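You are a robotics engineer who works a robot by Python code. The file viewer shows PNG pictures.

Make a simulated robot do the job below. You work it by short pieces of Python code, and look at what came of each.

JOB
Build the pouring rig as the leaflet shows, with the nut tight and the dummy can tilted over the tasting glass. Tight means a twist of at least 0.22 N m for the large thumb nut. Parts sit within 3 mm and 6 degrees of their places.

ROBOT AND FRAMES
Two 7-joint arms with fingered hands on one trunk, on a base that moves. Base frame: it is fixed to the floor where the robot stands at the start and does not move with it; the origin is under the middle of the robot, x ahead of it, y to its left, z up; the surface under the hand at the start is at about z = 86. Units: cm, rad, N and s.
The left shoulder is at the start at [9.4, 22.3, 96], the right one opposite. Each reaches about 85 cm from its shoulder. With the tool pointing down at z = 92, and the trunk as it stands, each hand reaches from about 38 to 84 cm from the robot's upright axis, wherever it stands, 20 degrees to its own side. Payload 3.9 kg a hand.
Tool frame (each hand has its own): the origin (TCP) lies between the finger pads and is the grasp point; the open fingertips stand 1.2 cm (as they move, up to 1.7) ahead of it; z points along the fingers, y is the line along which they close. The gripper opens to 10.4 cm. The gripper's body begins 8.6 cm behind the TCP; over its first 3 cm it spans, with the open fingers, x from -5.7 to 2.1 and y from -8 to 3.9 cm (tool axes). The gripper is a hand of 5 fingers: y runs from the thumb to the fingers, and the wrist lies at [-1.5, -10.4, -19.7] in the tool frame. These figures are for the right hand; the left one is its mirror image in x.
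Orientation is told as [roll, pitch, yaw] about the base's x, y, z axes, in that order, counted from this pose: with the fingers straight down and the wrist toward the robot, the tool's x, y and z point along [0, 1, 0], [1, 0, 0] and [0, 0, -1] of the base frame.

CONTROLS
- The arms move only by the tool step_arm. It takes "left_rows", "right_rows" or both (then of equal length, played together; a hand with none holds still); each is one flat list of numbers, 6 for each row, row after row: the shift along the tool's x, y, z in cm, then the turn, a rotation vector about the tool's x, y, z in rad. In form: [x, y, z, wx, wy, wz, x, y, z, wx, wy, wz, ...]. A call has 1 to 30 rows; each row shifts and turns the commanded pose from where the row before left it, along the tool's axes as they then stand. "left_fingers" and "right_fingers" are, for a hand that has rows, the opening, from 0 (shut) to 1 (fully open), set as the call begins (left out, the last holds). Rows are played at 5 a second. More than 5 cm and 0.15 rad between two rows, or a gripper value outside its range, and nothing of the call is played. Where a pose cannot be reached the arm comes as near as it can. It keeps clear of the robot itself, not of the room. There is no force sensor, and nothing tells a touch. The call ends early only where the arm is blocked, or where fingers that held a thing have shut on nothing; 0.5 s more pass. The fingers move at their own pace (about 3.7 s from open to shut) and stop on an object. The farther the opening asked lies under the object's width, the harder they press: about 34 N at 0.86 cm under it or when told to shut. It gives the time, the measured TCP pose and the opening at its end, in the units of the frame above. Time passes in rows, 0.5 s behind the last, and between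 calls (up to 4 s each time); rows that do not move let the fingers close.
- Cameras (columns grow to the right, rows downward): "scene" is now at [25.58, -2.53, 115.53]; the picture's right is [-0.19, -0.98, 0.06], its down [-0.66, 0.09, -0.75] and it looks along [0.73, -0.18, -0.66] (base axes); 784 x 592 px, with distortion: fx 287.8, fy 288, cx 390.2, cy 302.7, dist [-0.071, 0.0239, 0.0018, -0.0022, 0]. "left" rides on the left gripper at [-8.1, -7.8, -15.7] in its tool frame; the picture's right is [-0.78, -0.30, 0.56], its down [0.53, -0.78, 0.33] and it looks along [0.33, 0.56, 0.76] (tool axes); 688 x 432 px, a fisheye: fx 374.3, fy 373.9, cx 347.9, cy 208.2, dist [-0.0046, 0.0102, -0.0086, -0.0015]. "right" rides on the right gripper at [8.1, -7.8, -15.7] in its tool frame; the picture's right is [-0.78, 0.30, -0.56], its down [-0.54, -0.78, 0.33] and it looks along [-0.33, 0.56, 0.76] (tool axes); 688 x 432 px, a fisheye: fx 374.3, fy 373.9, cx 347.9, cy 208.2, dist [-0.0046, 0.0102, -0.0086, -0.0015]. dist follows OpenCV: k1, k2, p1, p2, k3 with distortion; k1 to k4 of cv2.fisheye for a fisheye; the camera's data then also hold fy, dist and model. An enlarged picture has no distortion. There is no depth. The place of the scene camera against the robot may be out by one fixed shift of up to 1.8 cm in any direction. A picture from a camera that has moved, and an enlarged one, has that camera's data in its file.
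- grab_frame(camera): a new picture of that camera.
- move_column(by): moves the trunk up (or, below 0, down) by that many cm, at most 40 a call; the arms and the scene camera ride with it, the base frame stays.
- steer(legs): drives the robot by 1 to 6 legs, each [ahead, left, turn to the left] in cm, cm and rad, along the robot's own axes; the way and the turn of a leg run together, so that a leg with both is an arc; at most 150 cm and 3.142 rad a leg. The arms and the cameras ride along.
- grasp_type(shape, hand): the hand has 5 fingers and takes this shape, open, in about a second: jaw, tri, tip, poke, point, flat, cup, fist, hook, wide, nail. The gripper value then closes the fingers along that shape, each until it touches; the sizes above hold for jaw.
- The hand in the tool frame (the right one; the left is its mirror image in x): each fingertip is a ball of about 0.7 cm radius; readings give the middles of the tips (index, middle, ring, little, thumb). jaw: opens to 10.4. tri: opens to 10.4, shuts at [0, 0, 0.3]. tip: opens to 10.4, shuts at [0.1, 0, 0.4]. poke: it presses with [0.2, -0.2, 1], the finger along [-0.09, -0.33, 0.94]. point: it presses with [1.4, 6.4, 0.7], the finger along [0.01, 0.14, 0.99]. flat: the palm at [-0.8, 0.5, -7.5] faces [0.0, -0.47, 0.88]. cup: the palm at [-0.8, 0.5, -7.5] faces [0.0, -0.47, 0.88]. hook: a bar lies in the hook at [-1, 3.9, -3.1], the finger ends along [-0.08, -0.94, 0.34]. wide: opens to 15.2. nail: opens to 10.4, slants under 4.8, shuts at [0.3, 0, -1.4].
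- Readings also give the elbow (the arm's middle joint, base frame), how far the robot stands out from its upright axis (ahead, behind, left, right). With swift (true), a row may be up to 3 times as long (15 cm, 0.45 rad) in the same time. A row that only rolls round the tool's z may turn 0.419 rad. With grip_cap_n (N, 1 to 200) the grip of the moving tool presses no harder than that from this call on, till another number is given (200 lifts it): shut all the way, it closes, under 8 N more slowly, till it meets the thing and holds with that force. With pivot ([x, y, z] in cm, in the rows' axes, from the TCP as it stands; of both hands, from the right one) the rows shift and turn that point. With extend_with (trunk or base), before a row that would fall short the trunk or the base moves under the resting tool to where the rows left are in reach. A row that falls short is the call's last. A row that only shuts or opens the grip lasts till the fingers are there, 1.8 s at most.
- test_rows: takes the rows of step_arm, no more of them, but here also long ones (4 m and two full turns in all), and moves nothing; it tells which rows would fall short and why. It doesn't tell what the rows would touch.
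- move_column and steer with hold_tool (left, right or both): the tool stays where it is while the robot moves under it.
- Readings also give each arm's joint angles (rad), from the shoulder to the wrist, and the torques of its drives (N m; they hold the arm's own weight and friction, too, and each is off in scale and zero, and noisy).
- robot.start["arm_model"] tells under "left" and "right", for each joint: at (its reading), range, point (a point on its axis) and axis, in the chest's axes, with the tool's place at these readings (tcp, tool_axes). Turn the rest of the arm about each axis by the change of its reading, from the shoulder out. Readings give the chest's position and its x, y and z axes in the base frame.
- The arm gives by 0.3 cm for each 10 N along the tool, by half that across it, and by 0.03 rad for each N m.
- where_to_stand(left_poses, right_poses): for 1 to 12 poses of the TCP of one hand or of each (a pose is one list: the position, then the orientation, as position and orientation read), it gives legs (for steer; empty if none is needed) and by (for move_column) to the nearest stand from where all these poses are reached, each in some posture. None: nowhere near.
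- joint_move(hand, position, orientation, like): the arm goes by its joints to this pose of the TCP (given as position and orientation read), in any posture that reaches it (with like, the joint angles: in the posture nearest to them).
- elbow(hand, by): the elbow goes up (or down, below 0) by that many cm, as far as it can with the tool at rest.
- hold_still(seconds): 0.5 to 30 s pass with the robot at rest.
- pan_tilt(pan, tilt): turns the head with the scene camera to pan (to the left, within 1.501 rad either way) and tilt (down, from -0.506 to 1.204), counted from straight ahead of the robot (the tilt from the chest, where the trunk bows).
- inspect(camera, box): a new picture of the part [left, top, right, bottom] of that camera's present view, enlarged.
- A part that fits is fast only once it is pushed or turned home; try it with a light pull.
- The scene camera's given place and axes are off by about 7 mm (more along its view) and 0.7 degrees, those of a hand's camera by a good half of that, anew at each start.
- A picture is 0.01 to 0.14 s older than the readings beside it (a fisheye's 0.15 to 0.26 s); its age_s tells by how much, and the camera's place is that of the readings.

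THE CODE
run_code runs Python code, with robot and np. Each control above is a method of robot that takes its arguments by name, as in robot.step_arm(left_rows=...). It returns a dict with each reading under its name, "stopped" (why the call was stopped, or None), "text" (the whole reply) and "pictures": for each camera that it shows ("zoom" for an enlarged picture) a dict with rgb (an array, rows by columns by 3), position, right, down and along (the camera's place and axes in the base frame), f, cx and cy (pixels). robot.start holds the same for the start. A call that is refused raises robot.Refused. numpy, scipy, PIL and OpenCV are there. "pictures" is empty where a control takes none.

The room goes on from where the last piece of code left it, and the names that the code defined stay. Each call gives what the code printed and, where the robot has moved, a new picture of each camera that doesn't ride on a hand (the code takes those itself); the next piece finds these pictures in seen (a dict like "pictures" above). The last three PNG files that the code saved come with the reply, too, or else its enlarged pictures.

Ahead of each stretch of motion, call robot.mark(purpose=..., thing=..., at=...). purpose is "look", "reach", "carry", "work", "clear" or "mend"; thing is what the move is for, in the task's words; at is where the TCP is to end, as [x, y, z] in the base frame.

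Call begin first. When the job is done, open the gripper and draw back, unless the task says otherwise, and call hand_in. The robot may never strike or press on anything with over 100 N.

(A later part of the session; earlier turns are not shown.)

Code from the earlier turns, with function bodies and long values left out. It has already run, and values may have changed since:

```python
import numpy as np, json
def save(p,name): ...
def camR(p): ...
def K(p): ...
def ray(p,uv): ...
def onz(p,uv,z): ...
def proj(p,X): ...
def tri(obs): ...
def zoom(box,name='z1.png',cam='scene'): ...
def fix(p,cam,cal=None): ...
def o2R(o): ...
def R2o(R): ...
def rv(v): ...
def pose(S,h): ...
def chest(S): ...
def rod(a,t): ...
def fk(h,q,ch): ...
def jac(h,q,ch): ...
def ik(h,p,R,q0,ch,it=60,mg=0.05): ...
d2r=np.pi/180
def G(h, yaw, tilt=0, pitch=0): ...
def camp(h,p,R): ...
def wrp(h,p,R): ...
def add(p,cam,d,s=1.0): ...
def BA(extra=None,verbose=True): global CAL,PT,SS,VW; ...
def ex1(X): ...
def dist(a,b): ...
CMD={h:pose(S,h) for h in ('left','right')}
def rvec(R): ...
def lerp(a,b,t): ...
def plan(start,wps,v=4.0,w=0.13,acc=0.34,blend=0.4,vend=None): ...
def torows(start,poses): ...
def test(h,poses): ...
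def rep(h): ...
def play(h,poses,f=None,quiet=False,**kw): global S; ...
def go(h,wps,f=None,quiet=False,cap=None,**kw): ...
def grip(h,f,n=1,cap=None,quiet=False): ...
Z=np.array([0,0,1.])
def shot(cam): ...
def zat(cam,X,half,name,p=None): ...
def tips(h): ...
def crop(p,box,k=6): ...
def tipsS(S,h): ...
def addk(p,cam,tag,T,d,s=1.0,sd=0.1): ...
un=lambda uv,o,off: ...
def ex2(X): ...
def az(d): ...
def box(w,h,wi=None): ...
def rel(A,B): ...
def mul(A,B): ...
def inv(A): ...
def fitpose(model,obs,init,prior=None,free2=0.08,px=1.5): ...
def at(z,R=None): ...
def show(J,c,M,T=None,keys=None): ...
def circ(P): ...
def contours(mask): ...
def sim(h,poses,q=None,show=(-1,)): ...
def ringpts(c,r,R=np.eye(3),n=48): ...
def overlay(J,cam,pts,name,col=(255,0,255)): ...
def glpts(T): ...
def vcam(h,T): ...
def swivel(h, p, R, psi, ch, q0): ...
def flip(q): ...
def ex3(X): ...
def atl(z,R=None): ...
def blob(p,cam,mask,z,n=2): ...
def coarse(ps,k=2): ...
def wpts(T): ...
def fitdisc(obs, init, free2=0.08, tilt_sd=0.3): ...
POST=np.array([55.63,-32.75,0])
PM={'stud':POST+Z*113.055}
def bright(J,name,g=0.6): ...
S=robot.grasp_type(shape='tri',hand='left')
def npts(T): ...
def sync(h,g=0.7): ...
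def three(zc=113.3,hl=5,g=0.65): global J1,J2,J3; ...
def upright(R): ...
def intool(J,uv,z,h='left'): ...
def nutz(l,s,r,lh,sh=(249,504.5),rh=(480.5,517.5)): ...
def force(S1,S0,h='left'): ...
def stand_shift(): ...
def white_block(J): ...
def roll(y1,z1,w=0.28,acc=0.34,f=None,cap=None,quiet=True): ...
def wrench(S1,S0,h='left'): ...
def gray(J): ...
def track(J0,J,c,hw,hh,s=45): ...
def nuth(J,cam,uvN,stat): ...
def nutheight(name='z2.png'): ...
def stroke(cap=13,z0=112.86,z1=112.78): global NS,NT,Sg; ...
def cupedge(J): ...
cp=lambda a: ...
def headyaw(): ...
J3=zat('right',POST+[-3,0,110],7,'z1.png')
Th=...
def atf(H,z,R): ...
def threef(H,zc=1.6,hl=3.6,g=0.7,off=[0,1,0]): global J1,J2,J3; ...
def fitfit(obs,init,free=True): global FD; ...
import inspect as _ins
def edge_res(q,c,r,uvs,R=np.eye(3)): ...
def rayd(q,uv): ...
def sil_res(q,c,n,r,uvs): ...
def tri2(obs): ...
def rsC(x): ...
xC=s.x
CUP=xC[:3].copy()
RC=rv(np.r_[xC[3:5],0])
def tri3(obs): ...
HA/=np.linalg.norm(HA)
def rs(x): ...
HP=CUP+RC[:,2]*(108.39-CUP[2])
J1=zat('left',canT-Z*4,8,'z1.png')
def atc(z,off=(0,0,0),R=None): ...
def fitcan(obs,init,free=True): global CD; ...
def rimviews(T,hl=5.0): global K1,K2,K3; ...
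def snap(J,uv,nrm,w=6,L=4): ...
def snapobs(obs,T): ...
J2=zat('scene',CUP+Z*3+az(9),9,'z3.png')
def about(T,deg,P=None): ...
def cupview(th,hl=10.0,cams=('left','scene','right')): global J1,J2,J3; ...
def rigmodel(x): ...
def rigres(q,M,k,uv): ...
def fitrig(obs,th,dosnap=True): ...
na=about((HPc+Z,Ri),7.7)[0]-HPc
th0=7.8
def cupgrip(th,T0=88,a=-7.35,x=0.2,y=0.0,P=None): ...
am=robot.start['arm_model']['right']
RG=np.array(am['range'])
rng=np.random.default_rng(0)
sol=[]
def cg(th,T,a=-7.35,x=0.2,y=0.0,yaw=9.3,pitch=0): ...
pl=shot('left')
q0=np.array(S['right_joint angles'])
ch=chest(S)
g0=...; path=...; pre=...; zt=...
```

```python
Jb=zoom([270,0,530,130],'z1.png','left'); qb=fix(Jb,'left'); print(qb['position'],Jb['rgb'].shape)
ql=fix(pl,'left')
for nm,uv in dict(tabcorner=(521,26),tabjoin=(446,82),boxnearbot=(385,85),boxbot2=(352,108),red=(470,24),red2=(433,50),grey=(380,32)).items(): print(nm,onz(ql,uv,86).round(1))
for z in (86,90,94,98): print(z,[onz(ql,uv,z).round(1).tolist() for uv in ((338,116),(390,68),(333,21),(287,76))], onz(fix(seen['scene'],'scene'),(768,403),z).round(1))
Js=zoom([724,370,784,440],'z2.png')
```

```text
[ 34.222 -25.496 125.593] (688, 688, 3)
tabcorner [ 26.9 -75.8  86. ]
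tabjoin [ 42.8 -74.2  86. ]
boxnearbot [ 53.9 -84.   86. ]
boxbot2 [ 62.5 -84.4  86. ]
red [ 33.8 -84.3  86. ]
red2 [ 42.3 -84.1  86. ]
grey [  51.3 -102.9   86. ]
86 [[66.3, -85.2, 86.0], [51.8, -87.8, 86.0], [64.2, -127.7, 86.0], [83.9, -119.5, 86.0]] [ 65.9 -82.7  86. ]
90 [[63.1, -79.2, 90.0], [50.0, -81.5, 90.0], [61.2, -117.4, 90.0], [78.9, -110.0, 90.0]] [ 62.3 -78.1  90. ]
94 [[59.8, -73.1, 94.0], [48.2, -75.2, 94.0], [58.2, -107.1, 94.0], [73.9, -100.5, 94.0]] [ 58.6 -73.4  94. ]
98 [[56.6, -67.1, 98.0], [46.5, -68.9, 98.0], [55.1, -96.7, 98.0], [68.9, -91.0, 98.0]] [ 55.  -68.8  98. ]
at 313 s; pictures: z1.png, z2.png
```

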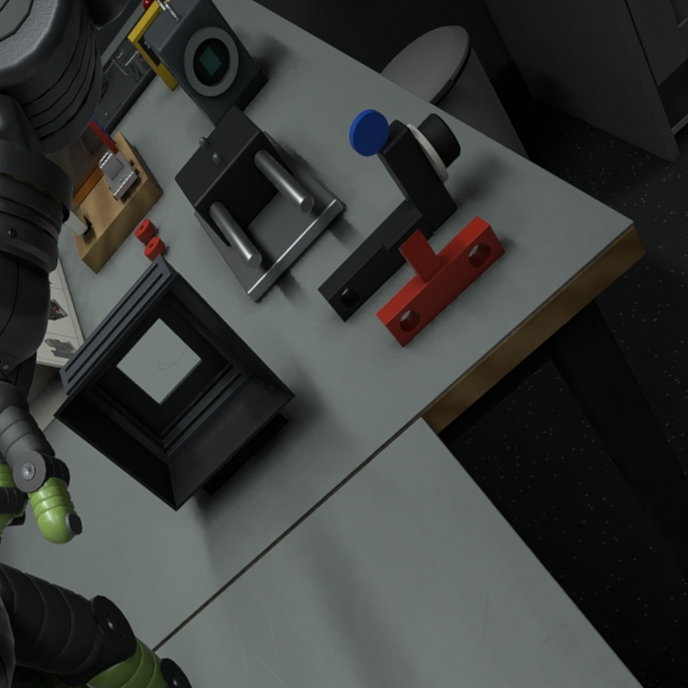

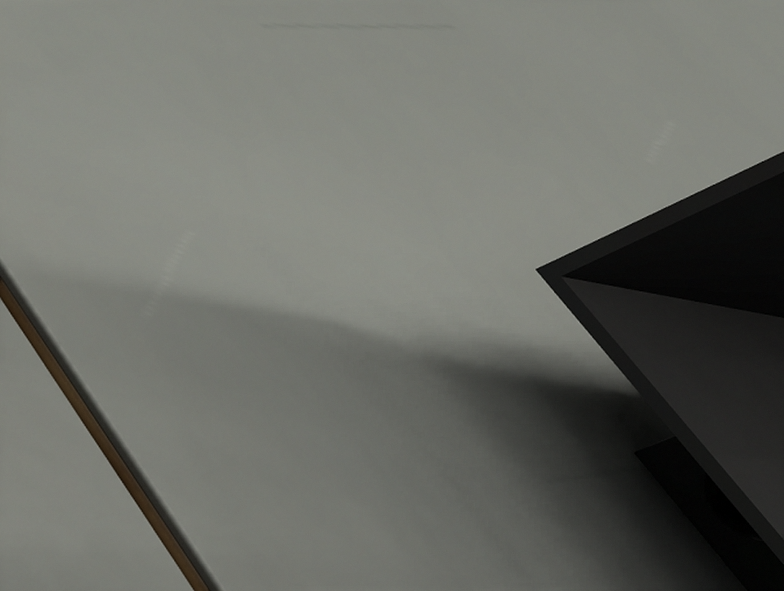

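```python
pc,Rc=CMD['left']; Lpark=(np.array([42.,-12,115]),G('left',-72,-6,12))
L1=plan((pc+na*0.15,Rc),[(pc+na*5.5,Rc),Lpark],v=4.0)
r=test('left',L1); print([p.round(1).tolist() for p,R in L1])
assert r['text'].startswith('every row is in reach')
robot.mark(purpose='clear',thing='dummy can',at=Lpark[0].tolist())
play('left',[(pc+na*0.15,Rc)]*3,f=0.64)
play('left',L1,f=0.72)
g0=cg(th0,84); zt=g0[1][:,2]; pre=(g0[0]-zt*9.0+Z*0.4,g0[1])
q1,e,P=ik('right',pre[0],pre[1],np.array([0.0,0.85,0.0,2.05,-1.12,0.8,-2.7]),chest(S)); print(q1.round(2),e,P[3])
robot.mark(purpose='reach',thing='cup of the can holder',at=g0[0].tolist())
S=robot.joint_move(hand='right',position=pre[0].tolist(),orientation=[float(v) for v in R2o(pre[1])],like=q1.tolist()); print(S['text'])
CMD['right']=pre; rep('right')
cupview(7.8)
```

```text
9 rows: every row is in reach
left fingertips at the last pose, as now bent (base frame): [[42.1, -15.1, 115.0], [43.7, -14.5, 115.2], [43.1, -9.8, 121.5], [44.2, -9.3, 122.0], [41.1, -9.2, 114.0]]
[[45.6, -33.8, 113.2], [45.5, -33.3, 115.6], [45.0, -30.0, 116.6], [44.4, -26.4, 116.5], [43.8, -22.8, 116.1], [43.2, -19.2, 115.8], [42.6, -15.6, 115.4], [42.2, -13.2, 115.1], [42.0, -12.0, 115.0]]
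left t 314.3 pos [ 45.58 -33.93 111.74] err [-0.068  0.02  -0.182] rot err [2. 0. 3.] w 6.52 stopped None
  q [1.991, 0.511, -1.593, 2.028, 1.723, -0.808, 0.168] tq [11.77, -0.27, 5.97, -2.37, -0.24, 0.81, 0.2] elbow [39.23, 9.13, 129.22]
left t 316.6 pos [ 41.77 -11.72 115.13] err [-0.23  0.28  0.13] rot err [ 6. -1.  2.] w 7.64 stopped None
  q [1.976, 1.299, -1.408, 2.293, 2.079, -1.028, -0.236] tq [6.63, -3.66, 4.73, -2.48, -0.09, 0.83, 0.17] elbow [22.04, 25.99, 122.25]
[-0.02  0.83  0.02  2.05 -1.09  0.82 -2.73] 0.00015845588173752956 [ 12.208 -73.866  95.892]
t: 319.3
left_position: [41.76, -11.71, 115.08]
left_orientation: [0.11, -0.202, -1.277]
left_grip_width: 7.64
left_shape: tri
left_fingertips: [[-0.85, 4.48, 0.43], [0.9, 4.56, 0.4], [2.57, -0.7, -5.55], [3.56, -0.79, -6.17], [0.0, -4.61, 0.31]]
left_joint angles: [1.976, 1.297, -1.408, 2.295, 2.079, -1.03, -0.234]
left_joint torques: [6.77, -3.49, 4.9, -2.35, 0.04, 0.87, 0.25]
left_elbow: [22.04, 25.99, 122.25]
right_position: [47.55, -44.18, 102.42]
right_orientation: [1.466, -0.002, 0.161]
right_grip_width: 8.24
right_shape: tri
right_fingertips: [[0.91, 4.82, 0.44], [-0.74, 4.83, 0.49], [-2.59, -0.69, -5.57], [-3.63, -0.75, -6.22], [-0.04, -4.91, 0.29]]
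right_joint angles: [-0.894, 2.063, 0.171, 2.058, -2.063, -0.799, -1.391]
right_joint torques: [10.8, 5.66, 3.88, 0.73, -0.02, -0.86, 0.12]
right_elbow: [25.34, -78.18, 125.88]
trunk travel left (down, up): [-29.7, 9.5]
robot x, y, heading: [10.03, -27.23, -0.001]
stands out: [45.7, 37.0, 60.1, 58.9]
chest position: [7.78, -27.38, 118.04]
chest axes: [[0.9994, -0.0043, -0.0343], [0.0043, 1.0, 0.0001], [0.0343, -0.0003, 0.9994]]
head pan, tilt: [0.351, 0.75]
right t 319.3 pos [ 47.55 -44.18 102.42] err [ 0.019  0.014 -0.028] rot err [ 0. -2. -1.] w 8.24 stopped None
  q [-0.894, 2.063, 0.171, 2.058, -2.063, -0.799, -1.391] tq [10.8, 5.66, 3.88, 0.73, -0.02, -0.86, 0.12] elbow [25.34, -78.18, 125.88]
at 319 s; pictures: scene, z1.png, z2.png, z3.png
```

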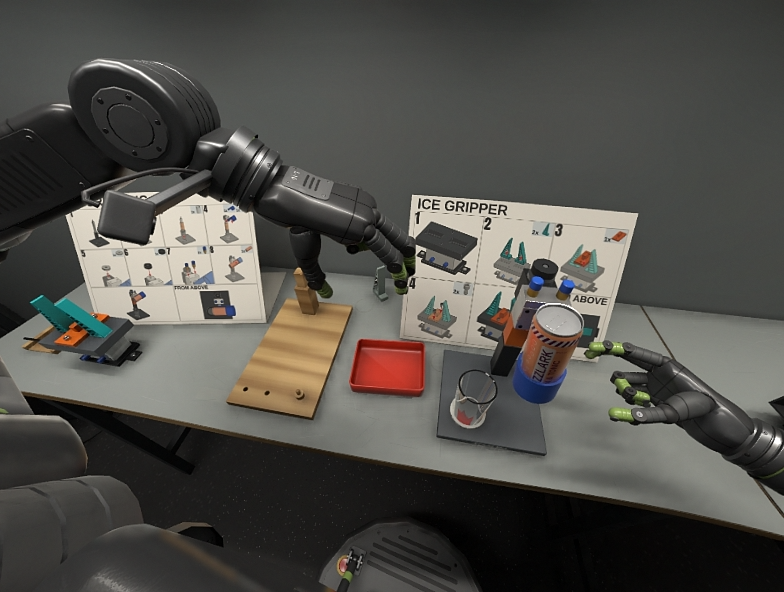

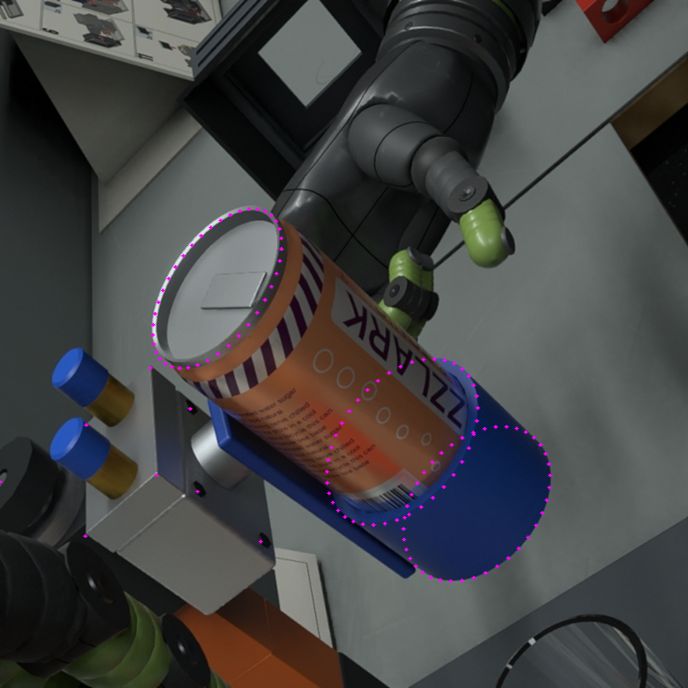

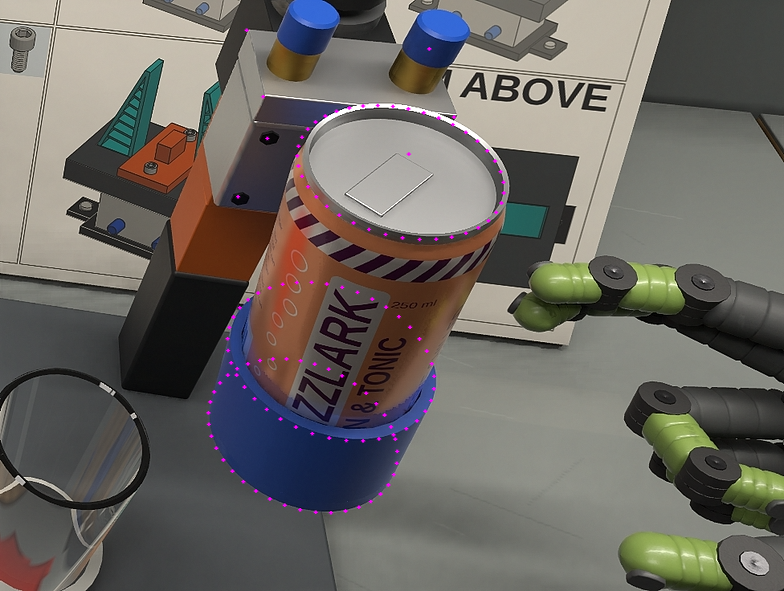

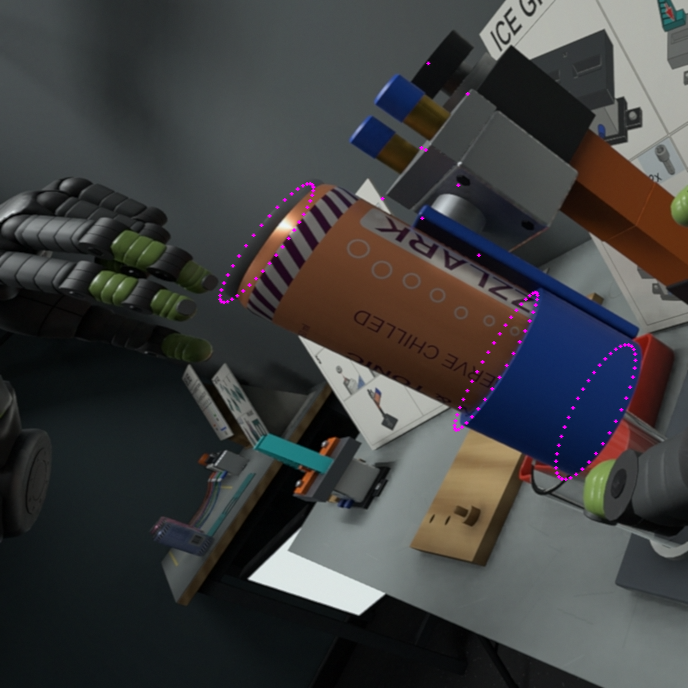

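```python
for T0_,T1_ in ((84,-13),(88,5),(90,30),(92,42),(92,50)):
    g0=cg(th0,T0_)
    B1=plan(CMD['right'],[g0],v=2.5)
    B2=[cg(th0+(107-th0)*t,T0_+(T1_-T0_)*t) for t in np.linspace(0,1,21)[1:]]
    print('---',T0_,T1_,len(B1)); o=sim('right',B1+B2,show=list(range(len(B1)-1,len(B1+B2),3))+[-1]); r=test('right',B1+B2)
```

```text
--- 84 -13 6
5 q [-1.1   2.29  0.33  2.18 -1.61 -0.82 -1.82] err 0.0 elbow [ 32. -74. 126.] wrist [ 39. -57. 102.]
8 q [-0.84  2.28  0.21  2.25 -1.56 -0.59 -1.88] err 0.0 elbow [ 29. -74. 130.] wrist [ 39. -58. 107.]
11 q [-0.6   2.35  0.13  2.31 -1.45 -0.39 -1.98] err 0.0 elbow [ 27. -73. 136.] wrist [ 39. -57. 113.]
14 q [-0.41  2.52  0.08  2.35 -1.27 -0.25 -2.09] err 0.02 elbow [ 25. -69. 141.] wrist [ 39. -56. 118.]
17 q [-0.29  2.52  0.14  2.35 -0.45 -0.02 -2.95] err 3.18 elbow [ 22. -69. 143.] wrist [ 39. -54. 122.]
20 q [-0.29  2.52  0.44  2.37 -1.67  0.47 -1.68] err 0.0 elbow [ 22. -68. 143.] wrist [ 38. -48. 126.]
23 q [-0.39  2.52  0.74  2.34 -1.62  0.87 -1.75] err 0.0 elbow [ 24. -68. 142.] wrist [ 37. -44. 129.]
-1 q [-0.57  2.52  1.02  2.31 -1.64  1.21 -1.78] err 0.02 elbow [ 28. -67. 140.] wrist [ 36. -40. 130.]
26 rows: right hand would fall short: row 18, 19, 20, 21, 22, 23, 24, 25, 26 (row 18: joint 2, 7 at its end (1 is at the shoulder); short by 0.4 cm and 0.052 rad; another posture of the arm reaches the last pose; with extend_with the robot looks for a place from which the rows are in reach)
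right fingertips at the last pose, as now bent (base frame): [[51.7, -39.7, 109.9], [51.9, -41.4, 110.3], [46.6, -42.5, 116.5], [46.6, -43.5, 117.3], [42.2, -42.1, 110.2]]
--- 88 5 6
5 q [-1.1   2.43  0.22  2.16 -1.56 -1.05 -1.78] err 0.02 elbow [ 35. -71. 127.] wrist [ 39. -57. 100.]
8 q [-0.88  2.45  0.09  2.22 -1.54 -0.89 -1.81] err 0.0 elbow [ 33. -71. 132.] wrist [ 39. -58. 105.]
11 q [-0.66  2.51 -0.01  2.27 -1.51 -0.74 -1.83] err 0.0 elbow [ 30. -69. 137.] wrist [ 39. -59. 110.]
14 q [-0.47  2.52 -0.    2.32 -1.51 -0.48 -1.84] err 0.0 elbow [ 26. -69. 140.] wrist [ 39. -58. 115.]
17 q [-0.32  2.52  0.07  2.34 -1.5  -0.19 -1.85] err 0.0 elbow [ 23. -69. 142.] wrist [ 39. -56. 120.]
20 q [-0.23  2.52  0.21  2.35 -1.49  0.11 -1.84] err 0.01 elbow [ 20. -68. 143.] wrist [ 38. -53. 125.]
23 q [-0.22  2.52  0.41  2.34 -1.49  0.43 -1.83] err 0.0 elbow [ 20. -68. 144.] wrist [ 38. -49. 128.]
-1 q [-0.27  2.52  0.59  2.33 -1.49  0.66 -1.83] err 0.0 elbow [ 21. -68. 143.] wrist [ 37. -46. 130.]
26 rows: every row is in reach
right fingertips at the last pose, as now bent (base frame): [[51.6, -39.6, 110.2], [51.9, -41.3, 110.1], [46.8, -44.4, 115.9], [46.9, -45.5, 116.4], [42.2, -42.1, 110.2]]
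--- 90 30 6
5 q [-1.1   2.52  0.16  2.15 -1.53 -1.17 -1.76] err 0.14 elbow [ 36. -69. 127.] wrist [ 39. -57. 100.]
8 q [-0.94  2.52  0.06  2.18 -1.54 -1.06 -1.77] err 0.0 elbow [ 35. -69. 131.] wrist [ 39. -58. 103.]
11 q [-0.77  2.52 -0.02  2.22 -1.56 -0.92 -1.76] err 0.0 elbow [ 32. -69. 135.] wrist [ 39. -59. 107.]
14 q [-0.59  2.52 -0.06  2.26 -1.6  -0.74 -1.73] err 0.0 elbow [ 29. -69. 138.] wrist [ 40. -60. 112.]
17 q [-0.43  2.52 -0.06  2.29 -1.65 -0.55 -1.67] err 0.0 elbow [ 25. -69. 141.] wrist [ 39. -59. 116.]
20 q [-0.29  2.52 -0.01  2.31 -1.79 -0.33 -1.52] err 0.01 elbow [ 22. -69. 143.] wrist [ 39. -58. 120.]
23 q [-0.19  2.52  0.09  2.32 -2.36 -0.14 -0.93] err 0.01 elbow [ 19. -69. 144.] wrist [ 39. -56. 124.]
-1 q [-0.15  2.52  0.14  2.33 -2.81 -0.09 -0.19] err 1.37 elbow [ 18. -69. 144.] wrist [ 38. -55. 126.]
26 rows: right hand would fall short: row 26 (row 26: joint 2, 5 at its end (1 is at the shoulder); short by 0.3 cm and 0.017 rad; another posture of the arm reaches the last pose; with extend_with the robot looks for a place from which the rows are in reach)
right fingertips at the last pose, as now bent (base frame): [[51.6, -39.6, 110.6], [51.9, -41.0, 109.8], [47.2, -46.3, 114.1], [47.3, -47.6, 114.1], [42.2, -42.0, 110.3]]
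--- 92 42 6
5 q [-1.1   2.52  0.16  2.14 -1.54 -1.19 -1.74] err 0.63 elbow [ 36. -69. 127.] wrist [ 39. -57. 100.]
8 q [-0.99  2.52  0.07  2.16 -1.55 -1.12 -1.75] err 0.01 elbow [ 35. -69. 130.] wrist [ 39. -58. 102.]
11 q [-0.83  2.52 -0.01  2.2  -1.58 -1.01 -1.73] err 0.0 elbow [ 33. -69. 134.] wrist [ 40. -60. 106.]
14 q [-0.67  2.52 -0.07  2.23 -1.62 -0.88 -1.69] err 0.0 elbow [ 30. -69. 137.] wrist [ 40. -61. 109.]
17 q [-0.51  2.52 -0.1   2.26 -1.67 -0.72 -1.64] err 0.0 elbow [ 27. -69. 140.] wrist [ 40. -61. 114.]
20 q [-0.36  2.52 -0.08  2.28 -1.75 -0.55 -1.54] err 0.0 elbow [ 23. -69. 142.] wrist [ 40. -60. 118.]
23 q [-0.24  2.52 -0.03  2.3  -1.92 -0.36 -1.35] err 0.01 elbow [ 20. -69. 143.] wrist [ 39. -58. 122.]
-1 q [-0.18  2.52  0.04  2.31 -2.16 -0.25 -1.09] err 0.01 elbow [ 19. -69. 144.] wrist [ 39. -57. 124.]
26 rows: every row is in reach
right fingertips at the last pose, as now bent (base frame): [[51.6, -39.6, 110.8], [51.8, -40.9, 109.7], [47.3, -47.0, 113.0], [47.4, -48.2, 112.7], [42.2, -41.9, 110.3]]
--- 92 50 6
5 q [-1.1   2.52  0.16  2.14 -1.54 -1.19 -1.74] err 0.63 elbow [ 36. -69. 127.] wrist [ 39. -57. 100.]
8 q [-1.01  2.51  0.08  2.15 -1.56 -1.13 -1.74] err 0.0 elbow [ 35. -69. 130.] wrist [ 39. -58. 102.]
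11 q [-0.86  2.52 -0.01  2.18 -1.59 -1.06 -1.71] err 0.0 elbow [ 33. -69. 133.] wrist [ 40. -60. 105.]
14 q [-0.71  2.52 -0.07  2.21 -1.62 -0.95 -1.68] err 0.0 elbow [ 31. -69. 136.] wrist [ 40. -61. 108.]
17 q [-0.56  2.52 -0.11  2.24 -1.67 -0.82 -1.62] err 0.0 elbow [ 28. -69. 139.] wrist [ 40. -61. 112.]
20 q [-0.42  2.52 -0.11  2.26 -1.74 -0.68 -1.54] err 0.0 elbow [ 25. -69. 141.] wrist [ 40. -61. 116.]
23 q [-0.29  2.52 -0.08  2.28 -1.84 -0.52 -1.42] err 0.0 elbow [ 22. -69. 142.] wrist [ 40. -60. 120.]
-1 q [-0.22  2.52 -0.04  2.29 -1.94 -0.41 -1.29] err 0.01 elbow [ 20. -69. 143.] wrist [ 39. -59. 122.]
26 rows: every row is in reach
right fingertips at the last pose, as now bent (base frame): [[51.6, -39.6, 111.0], [51.8, -40.7, 109.7], [47.3, -47.2, 112.2], [47.4, -48.4, 111.8], [42.2, -41.9, 110.4]]
at 319 s; pictures: scene
```

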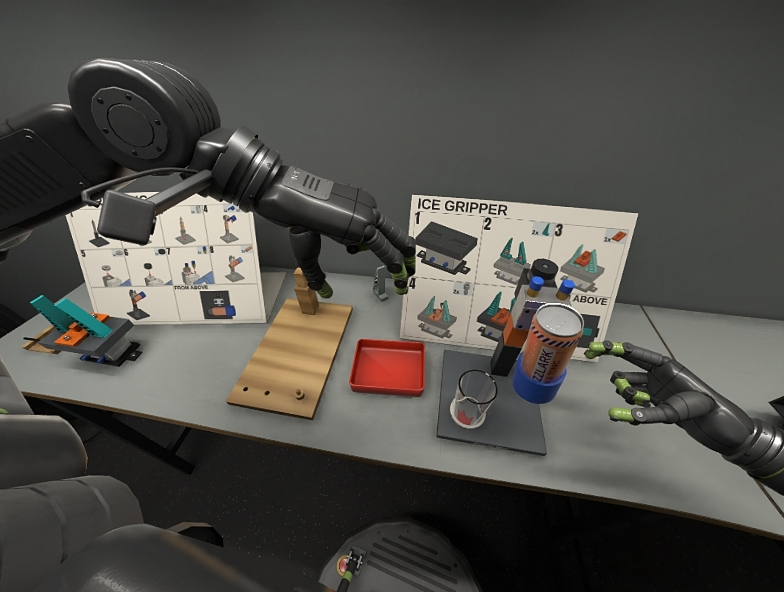

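```python
tp=tips('right'); print(proj(fix(J1,'left'),tp[[4]]).round(0),proj(fix(J2,'scene'),tp[[0,1,4]]).round(0))
print('thumb',tri2([(J1,'left',(486,247)),(J2,'scene',(643,555))]),tp[4])
for T1_ in (-2,3,8,13,18):
    g0=cg(th0,86); B1=plan(CMD['right'],[g0],v=2.5)
    B2=[cg(th0+(108-th0)*t,86+(T1_-86)*t) for t in np.linspace(0,1,21)[1:]]
    r=robot.test_rows(right_rows=torows(CMD['right'],B1+B2)); print(T1_,r['text'][:150].split('\n')[0])
    o=sim('right',B1+B2,show=()); print('   q5',np.array([x[0][4] for x in o])[12:].round(2))
```

```text
[[490. 245.]] [[552. 287.]
 [533. 313.]
 [651. 566.]]
thumb (array([ 42.745, -44.356, 102.584]), [[-1.3, -0.0], [-0.5, 1.5]]) [ 42.658 -44.687 102.34 ]
-2 right hand would fall short: row 20, 21, 22, 23, 24, 25, 26 (row 20: joint 2, 7 at its end (1 is at the shoulder); short by 0.5 cm and 0.07 rad; anoth
   q5 [-1.49 -1.47 -1.45 -1.42 -1.37 -1.18 -1.75 -1.69 -1.61 -1.57 -1.55 -1.54 -1.54 -1.55]
3 every row is in reach
   q5 [-1.52 -1.5  -1.49 -1.48 -1.47 -1.44 -1.34 -1.61 -1.55 -1.52 -1.51 -1.5  -1.5  -1.5 ]
8 every row is in reach
   q5 [-1.54 -1.53 -1.52 -1.52 -1.52 -1.54 -1.57 -1.87 -1.46 -1.43 -1.43 -1.44 -1.45 -1.45]
13 every row is in reach
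   q5 [-1.56 -1.56 -1.55 -1.55 -1.56 -1.59 -1.64 -1.77 -2.65 -2.81 -1.37 -1.36 -1.37 -1.39]
18 right hand would fall short: row 23, 24, 25, 26 (row 23: joint 2 at its end (1 is at the shoulder); short by 0.5 cm and 0.052 rad; another posture of 
   q5 [-1.58 -1.58 -1.58 -1.58 -1.59 -1.62 -1.66 -1.75 -1.97 -2.81 -2.81 -2.81 -1.3  -1.29]
at 319 s; pictures: scene
```

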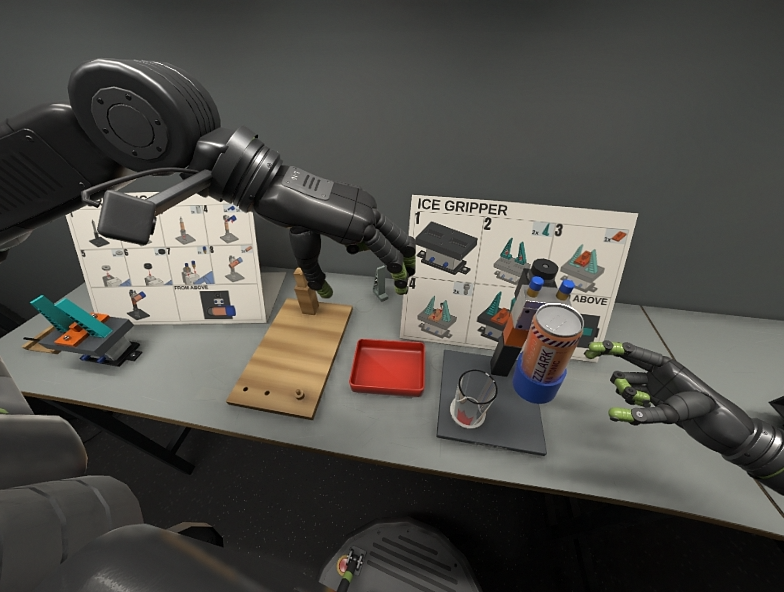

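```python
pR,RR=pose(S,'right')
def onplane(J,c,uv,xt):
    q=fix(J,c); o=RR.T@(q['position']-pR); d=RR.T@rayd(q,uv); return o+d*(xt-o[0])/d[0]
X,_=tri2([(J1,'left',(397,295)),(J2,'scene',(716,462))]); dip=RR.T@(X-pR); print('ring DIP cap',dip,_)
pip=onplane(J2,'scene',(665,396),dip[0]); print('ring PIP cap',pip,'idx DIP',onplane(J2,'scene',(613,269),1.75),'idx PIP',onplane(J2,'scene',(703,279),1.9),'thumb IP',onplane(J2,'scene',(757,563),1.0))
ringp=np.array([pip+(dip-pip)*t for t in np.linspace(0,1,6)]); ringp[:,0]=-2.6
def dcup(X,th):
    c,R=about((CUP,RC),th,HP); L=R.T@(X-c); dr=np.hypot(L[0],L[1])-3.06; dz=max(-xC[7]-L[2],L[2]-9.2)
    return np.hypot(max(dr,0),max(dz,0))+min(max(dr,dz),0)
for a_,y_ in ((-7.35,0),(-7.6,-0.3)):
    out=[]
    for t in np.linspace(0,1,11):
        th=th0+(106-th0)*t; p,R=cg(th,86+(42-86)*t,a=a_,y=y_); out.append(min(dcup(p+R@x,th) for x in ringp))
    print(a_,y_,np.round(out,2))
for T1_ in (38,42,46):
    g0=cg(th0,86,a=-7.55,y=-0.3); B1=plan(CMD['right'],[g0],v=2.5)
    B2=[cg(th0+(108-th0)*t,86+(T1_-86)*t,a=-7.55,y=-0.3) for t in np.linspace(0,1,21)[1:]]
    r=robot.test_rows(right_rows=torows(CMD['right'],B1+B2)); print(T1_,r['text'][:150].split('\n')[0]); o=sim('right',B1+B2,show=(len(B1)-1,-1))
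```

```text
ring DIP cap [-2.217  0.077 -4.116] [[-3.9, -0.2], [-1.5, 4.7]]
ring PIP cap [-2.217  2.744 -3.585] idx DIP [ 1.75   5.116 -1.248] idx PIP [ 1.9    4.81  -3.792] thumb IP [ 1.    -4.977 -1.965]
-7.35 0 [1.44 1.64 1.88 2.11 2.3  2.45 2.58 2.69 2.75 2.78 2.77]
-7.6 -0.3 [1.81 1.98 2.18 2.39 2.57 2.72 2.84 2.94 3.01 3.03 3.02]
38 every row is in reach
5 q [-1.1   2.35  0.27  2.16 -1.61 -0.93 -1.79] err 0.01 elbow [ 33. -73. 126.] wrist [ 39. -57. 101.]
-1 q [-0.15  2.52  0.08  2.31 -2.47 -0.19 -0.78] err 0.01 elbow [ 18. -69. 144.] wrist [ 39. -56. 126.]
42 every row is in reach
5 q [-1.1   2.35  0.27  2.16 -1.61 -0.93 -1.79] err 0.01 elbow [ 33. -73. 126.] wrist [ 39. -57. 101.]
-1 q [-0.16  2.52  0.04  2.3  -2.21 -0.26 -1.03] err 0.01 elbow [ 19. -69. 144.] wrist [ 39. -57. 125.]
46 every row is in reach
5 q [-1.1   2.35  0.27  2.16 -1.61 -0.93 -1.79] err 0.01 elbow [ 33. -73. 126.] wrist [ 39. -57. 101.]
-1 q [-0.18  2.52 -0.    2.3  -2.07 -0.33 -1.17] err 0.02 elbow [ 19. -69. 143.] wrist [ 39. -58. 124.]
at 319 s; pictures: scene
```

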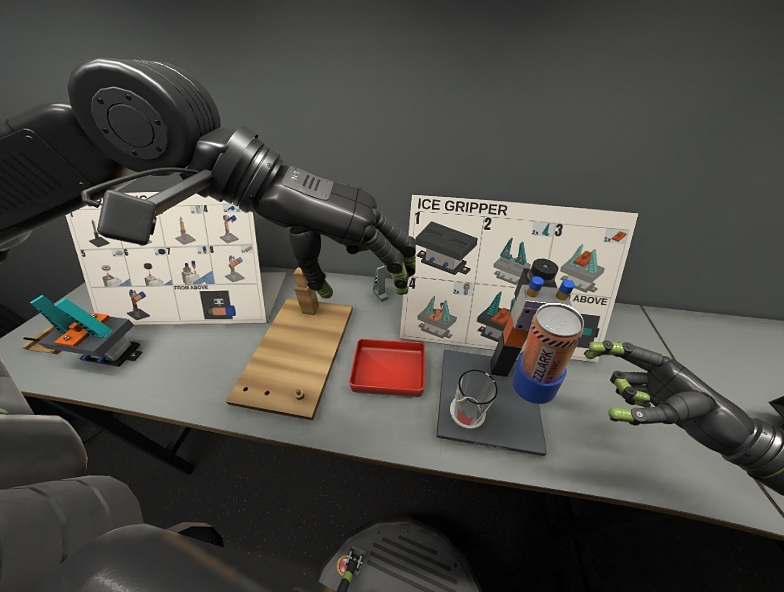

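```python
OFFR=np.array([-0.05,-0.22,-0.15])
def cp(th):
    p,R=cg(th,85+(43-85)*(th-th0)/(106-th0),a=-7.35,y=0.1); return (p-R[:,2]*0.35+OFFR,R)
g0=cp(th0)
B1=plan(CMD['right'],[g0],v=2.4,vend=0.25); r=test('right',B1); assert r['text'].startswith('every row is in reach')
play('right',B1)
def gripview(th,hl=7.5):
    global J1,J2,J3
    out=[]; a=about((CUP,RC),th,HP); b=about((CUP-RC[:,2]*xC[7],RC),th,HP); t=about((CUP+RC[:,2]*9.18,RC),th,HP)
    for c,nm in zip(('left','scene','right'),('z1.png','z2.png','z3.png')):
        J=zat(c,(a[0]+b[0])/2+HA*0.5,hl,nm); out.append(J)
        overlay(J,c,[ringpts(a[0],xC[5],a[1],40),ringpts(b[0],xC[5],b[1],40),tips('right')],nm)
    J1,J2,J3=out
gripview(th0); print([(Th[1].T@(t-HP)).round(2) for t in tips('right')[[0,1,4]]])
```

```text
7 rows: every row is in reach
right fingertips at the last pose, as now bent (base frame): [[50.7, -34.6, 101.8], [50.8, -34.7, 100.1], [46.3, -41.7, 99.0], [46.3, -42.4, 97.9], [41.2, -36.3, 100.9]]
right t 321.1 pos [ 46.12 -35.94 100.96] err [ 0.046 -0.113 -0.014] rot err [-1. -0. -2.] w 8.24 stopped None
  q [-1.129, 2.248, 0.356, 2.175, -1.653, -0.812, -1.798] tq [11.78, 2.4, 3.54, 1.37, -0.16, -0.74, 0.01] elbow [31.61, -74.96, 124.87]
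[array([ 5.  , -1.06, -6.53]), array([ 5.02, -1.16, -8.18]), array([-4.72, -1.26, -7.53])]
at 321 s; pictures: scene, z1.png, z2.png, z3.png
```

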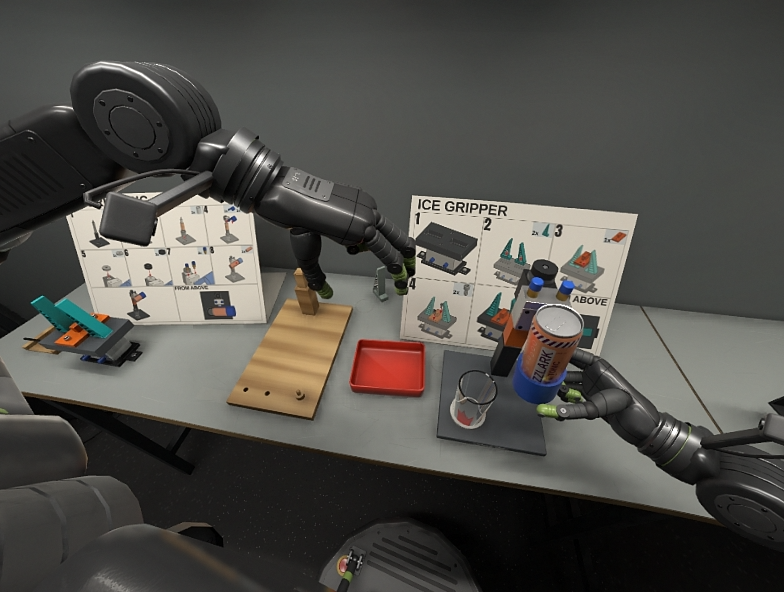

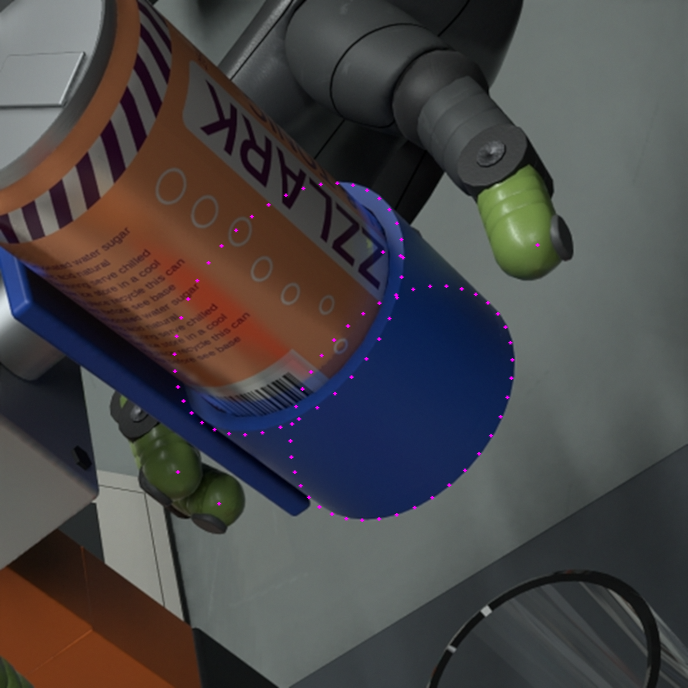

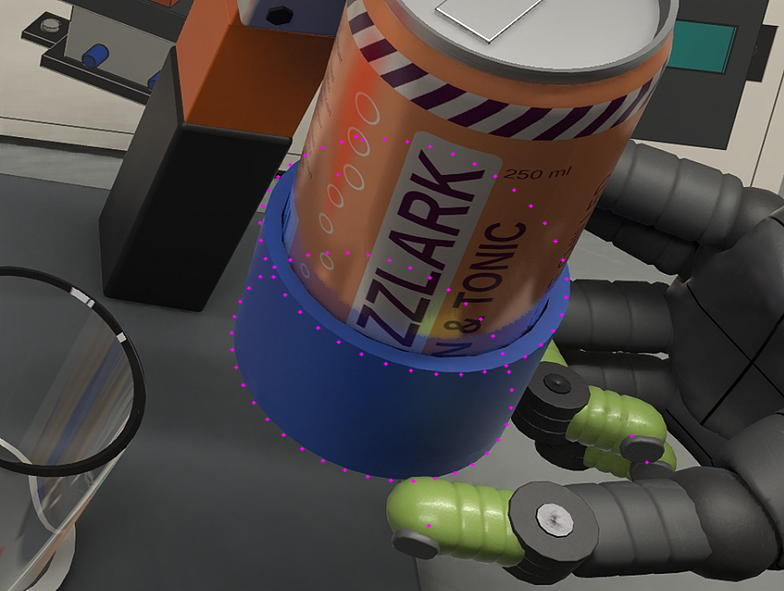

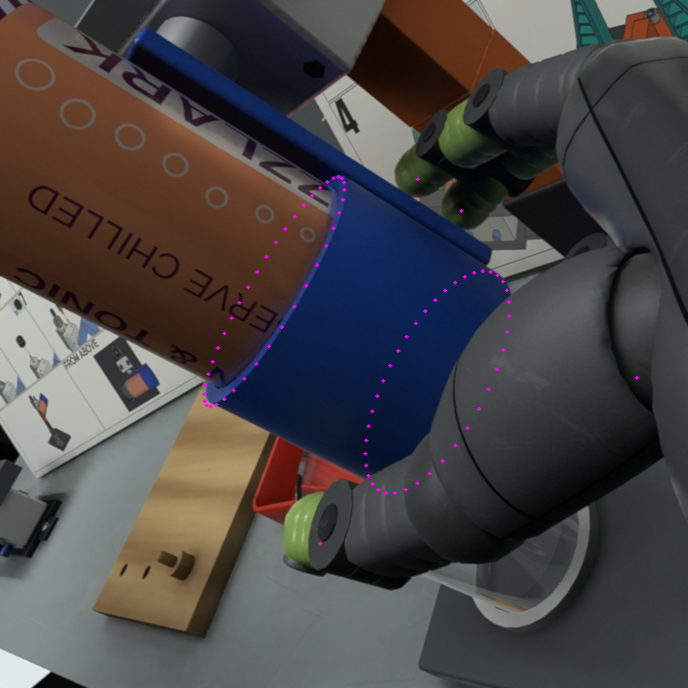

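```python
S_r0=S
grip('right',0.0,n=3,cap=9); print(wrench(S,S_r0,'right'),S['right_fingertips'])
robot.mark(purpose='work',thing='can holder (tilt the dummy can over the tasting glass)',at=cp(105)[0].tolist())
B2=[cp(a) for a in (9,12,16,21,26,31,36,41,46,50,53)]
r=test('right',B2); assert r['text'].startswith('every row is in reach')
play('right',B2); print(S['right_fingertips'])
cupview(53)
```

```text
right t 323.3 pos [ 46.11 -35.93 100.99] err [ 0.036 -0.103  0.016] rot err [ 1. -1.  1.] w 6.11 stopped None
  q [-1.129, 2.248, 0.356, 2.175, -1.655, -0.812, -1.796] tq [11.73, 2.75, 3.4, 1.12, -0.15, -0.81, 0.09] elbow [31.61, -74.96, 124.87]
(array([ 0.38, -0.8 ,  0.29,  0.03,  0.05,  0.17]), np.float64(0.3)) [[0.82, 3.87, 0.4], [-0.91, 3.97, 0.4], [-2.52, -0.68, -6.24], [-3.61, -0.73, -6.84], [-0.02, -3.71, 0.31]]
11 rows: every row is in reach
right fingertips at the last pose, as now bent (base frame): [[50.6, -39.3, 104.5], [50.7, -40.0, 102.9], [47.3, -47.4, 104.2], [47.4, -48.4, 103.5], [43.1, -41.0, 103.8]]
right t 326.0 pos [ 47.06 -40.62 103.89] err [0.18  0.022 0.01 ] rot err [ 3. -2. -0.] w 6.03 stopped None
  q [-0.625, 2.234, 0.079, 2.244, -1.787, -0.517, -1.655] tq [11.39, 6.01, 3.34, -0.14, -0.03, -1.04, 0.22] elbow [25.71, -75.59, 132.85]
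[[0.93, 3.81, 0.39], [-0.82, 3.81, 0.42], [-2.47, -0.43, -6.43], [-3.64, -0.53, -7.02], [-0.02, -3.71, 0.31]]
at 326 s; pictures: scene, z1.png, z2.png, z3.png
```

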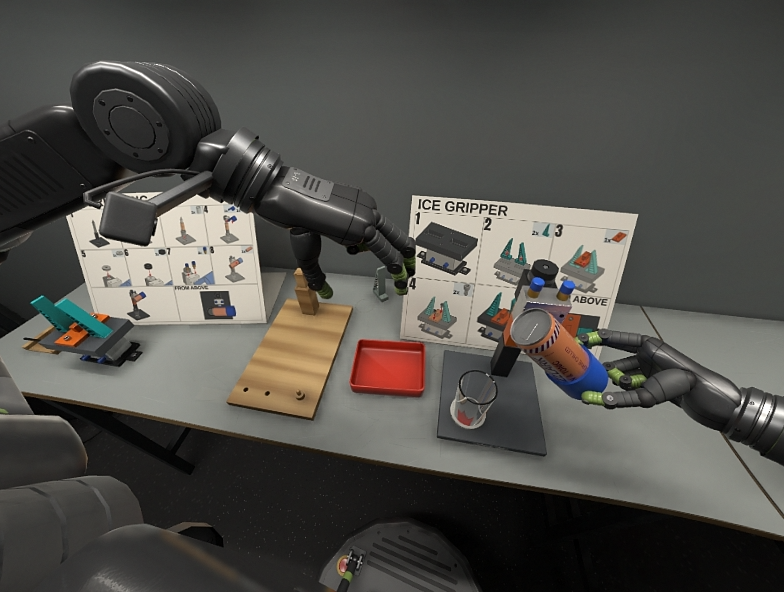

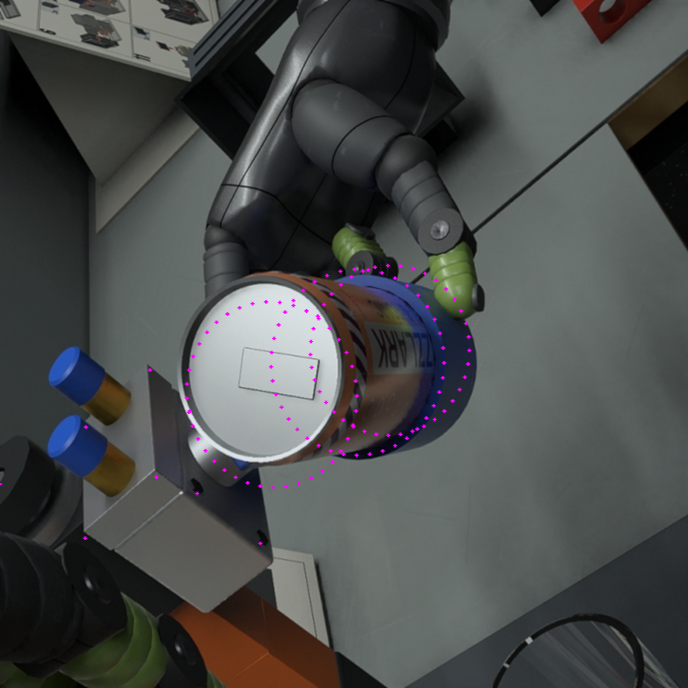

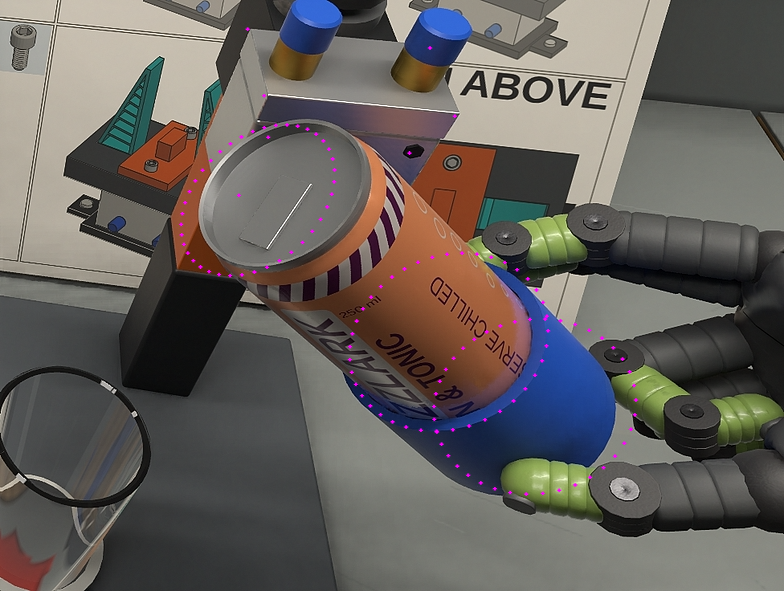

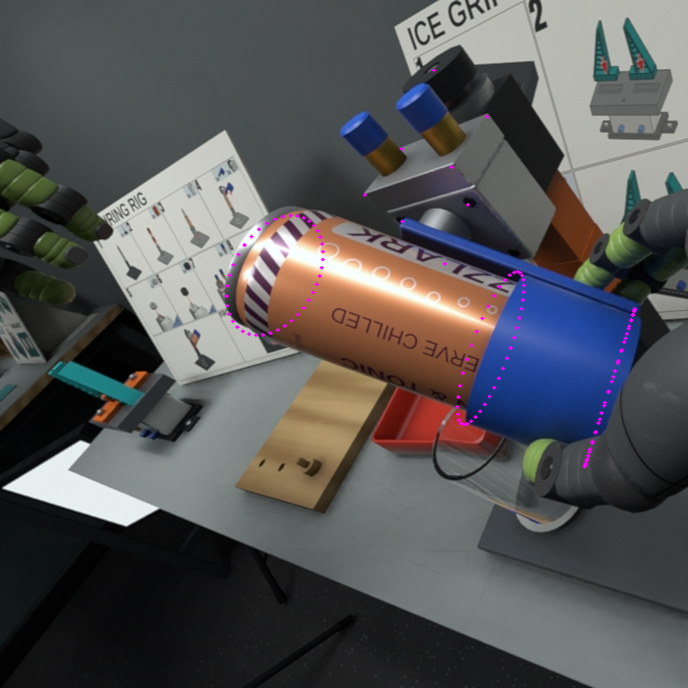

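```python
xr=fitrig([(J2,'scene',dict(ro=[(360,400),(395,424),(440,429),(490,412),(530,372),(541,320),(520,280)],bo=[(616,410),(608,375),(605,448),(480,492)],top=[(199,215),(212,170),(255,132),(310,120),(215,255)],sil=[(390,162),(440,218),(480,262),(265,300),(320,350)]),dict(PhFR=(459,114),PhFL=(267,94),PhBL=(250,29),PnTR=(413,151))),
 (J1,'left',dict(bo=[(477,360),(462,412),(425,446)],top=[(179,375),(192,318),(228,285),(195,430),(235,459)],ro=[(360,458),(385,275)]),dict(PhFL=(154,471),PhFR=(148,365),PhBL=(84,532),PnTL=(196,486),PnBL=(263,538))),
 (J3,'right',dict(bo=[(641,330),(632,368)],sil=[(310,346),(380,378),(440,406),(350,217),(390,228)]),dict(PhFL=(365,194),PhFR=(452,166),PhBR=(488,115),PnTR=(469,202),PnTL=(385,224)))],46)
def inholder(X,x):
    Q=rv(Z*x[1]*d2r); P0=np.array([POST[0],POST[1],0.]); Y=P0+Q.T@(X-P0); Y=about((Y,np.eye(3)),-x[0],HP)[0]; return (Th[1].T@(Y-HP)).round(2)
print([inholder(t+[0.1,0.15,0.15],xr) for t in tips('right')[[0,1,4]]])
print('thumb',inholder(tri2([(J1,'left',(459,297)),(J2,'scene',(528,483))])[0],xr))
Ka=zat('right',tips('right')[0],3.5,'z1.png'); Kb=zat('scene',PM['stud']-Z*2-HA*2,5,'z2.png'); show(Kb,'scene',PM,None,['stud','PhFL','PhFR','PhBL','PhBR','PbBL'])
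```

```text
holder 47.7  head yaw 0.93  can extra -0.25  can out -0.07 sd [0.23 0.24 0.24 0.06] rms 2.0 max 13.6 offs [ 0.08 -0.03  0.03 -0.01 -0.1   0.05  0.01 -0.03  0.02]
[array([ 4.18, -0.93, -6.42]), array([ 4.18, -0.21, -8.01]), array([-3.34, -0.5 , -7.28])]
thumb [-3.53 -0.41 -7.27]
{'stud': (405, 122), 'PhFL': (228, 422), 'PhFR': (636, 466), 'PhBL': (192, 280), 'PhBR': (583, 320), 'PbBL': (211, 137)}
at 326 s; pictures: z1.png, z2.png
```

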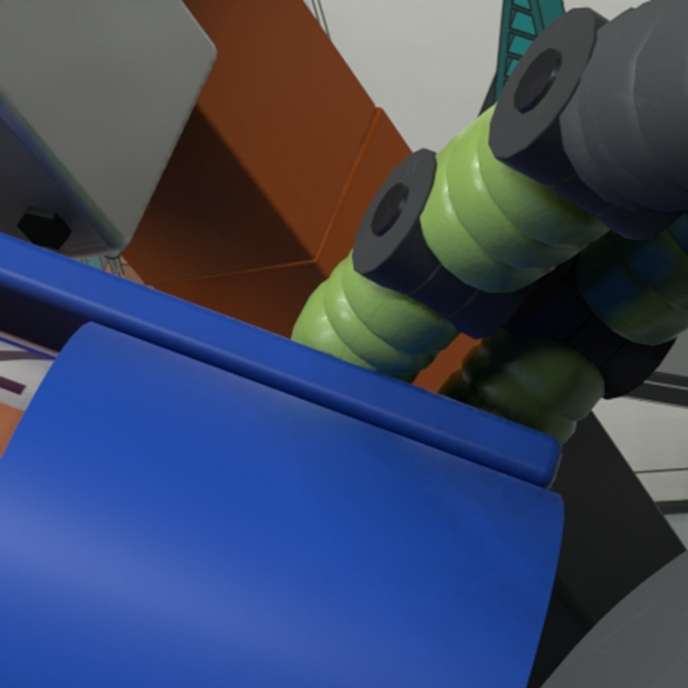

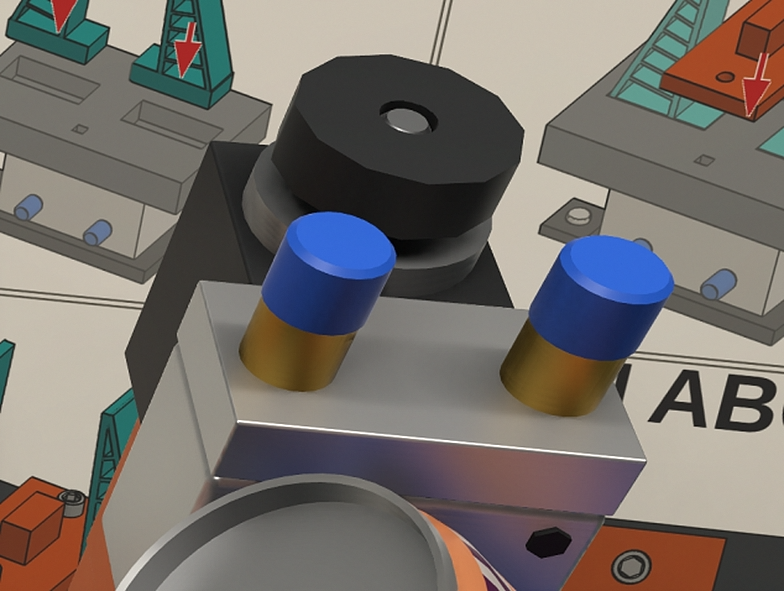

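```python
Tnow=85+(43-85)*(53-th0)/(106-th0); th1=47.7
def cp2(th,y=0.45):
    u=(th-th1)/(106-th1); p,R=cg(th,Tnow+(42-Tnow)*u,a=-7.35,y=y)
    hy=0.9+(-0.4-0.9)*min(1,max(0,u)); Q=rv(Z*hy*d2r); P0=np.array([POST[0],POST[1],0.])
    return (P0+Q@(p-P0)-R[:,2]*0.35+OFFR+[-0.15,0,0],R)
print(CMD['right'][0],cp2(th1)[0])
robot.mark(purpose='mend',thing='cup of the can holder (pinch had crept)',at=cp2(th1)[0].tolist())
c0=CMD['right']
play('right',[c0,c0,lerp(c0,cp2(th1),0.35),lerp(c0,cp2(th1),0.8),cp2(th1)],f=0.71)
cupview(th1)
```

```text
[ 46.88  -40.642 103.88 ] [ 46.723 -40.114 103.104]
right t 328.0 pos [ 46.87 -40.16 103.13] err [ 0.147 -0.046  0.026] rot err [ 4. -2. -0.] w 7.54 stopped None
  q [-0.668, 2.218, 0.113, 2.251, -1.747, -0.499, -1.714] tq [10.35, 5.27, 3.61, 0.39, -0.01, -0.74, 0.05] elbow [26.19, -75.94, 131.89]
at 328 s; pictures: scene, z1.png, z2.png, z3.png
```

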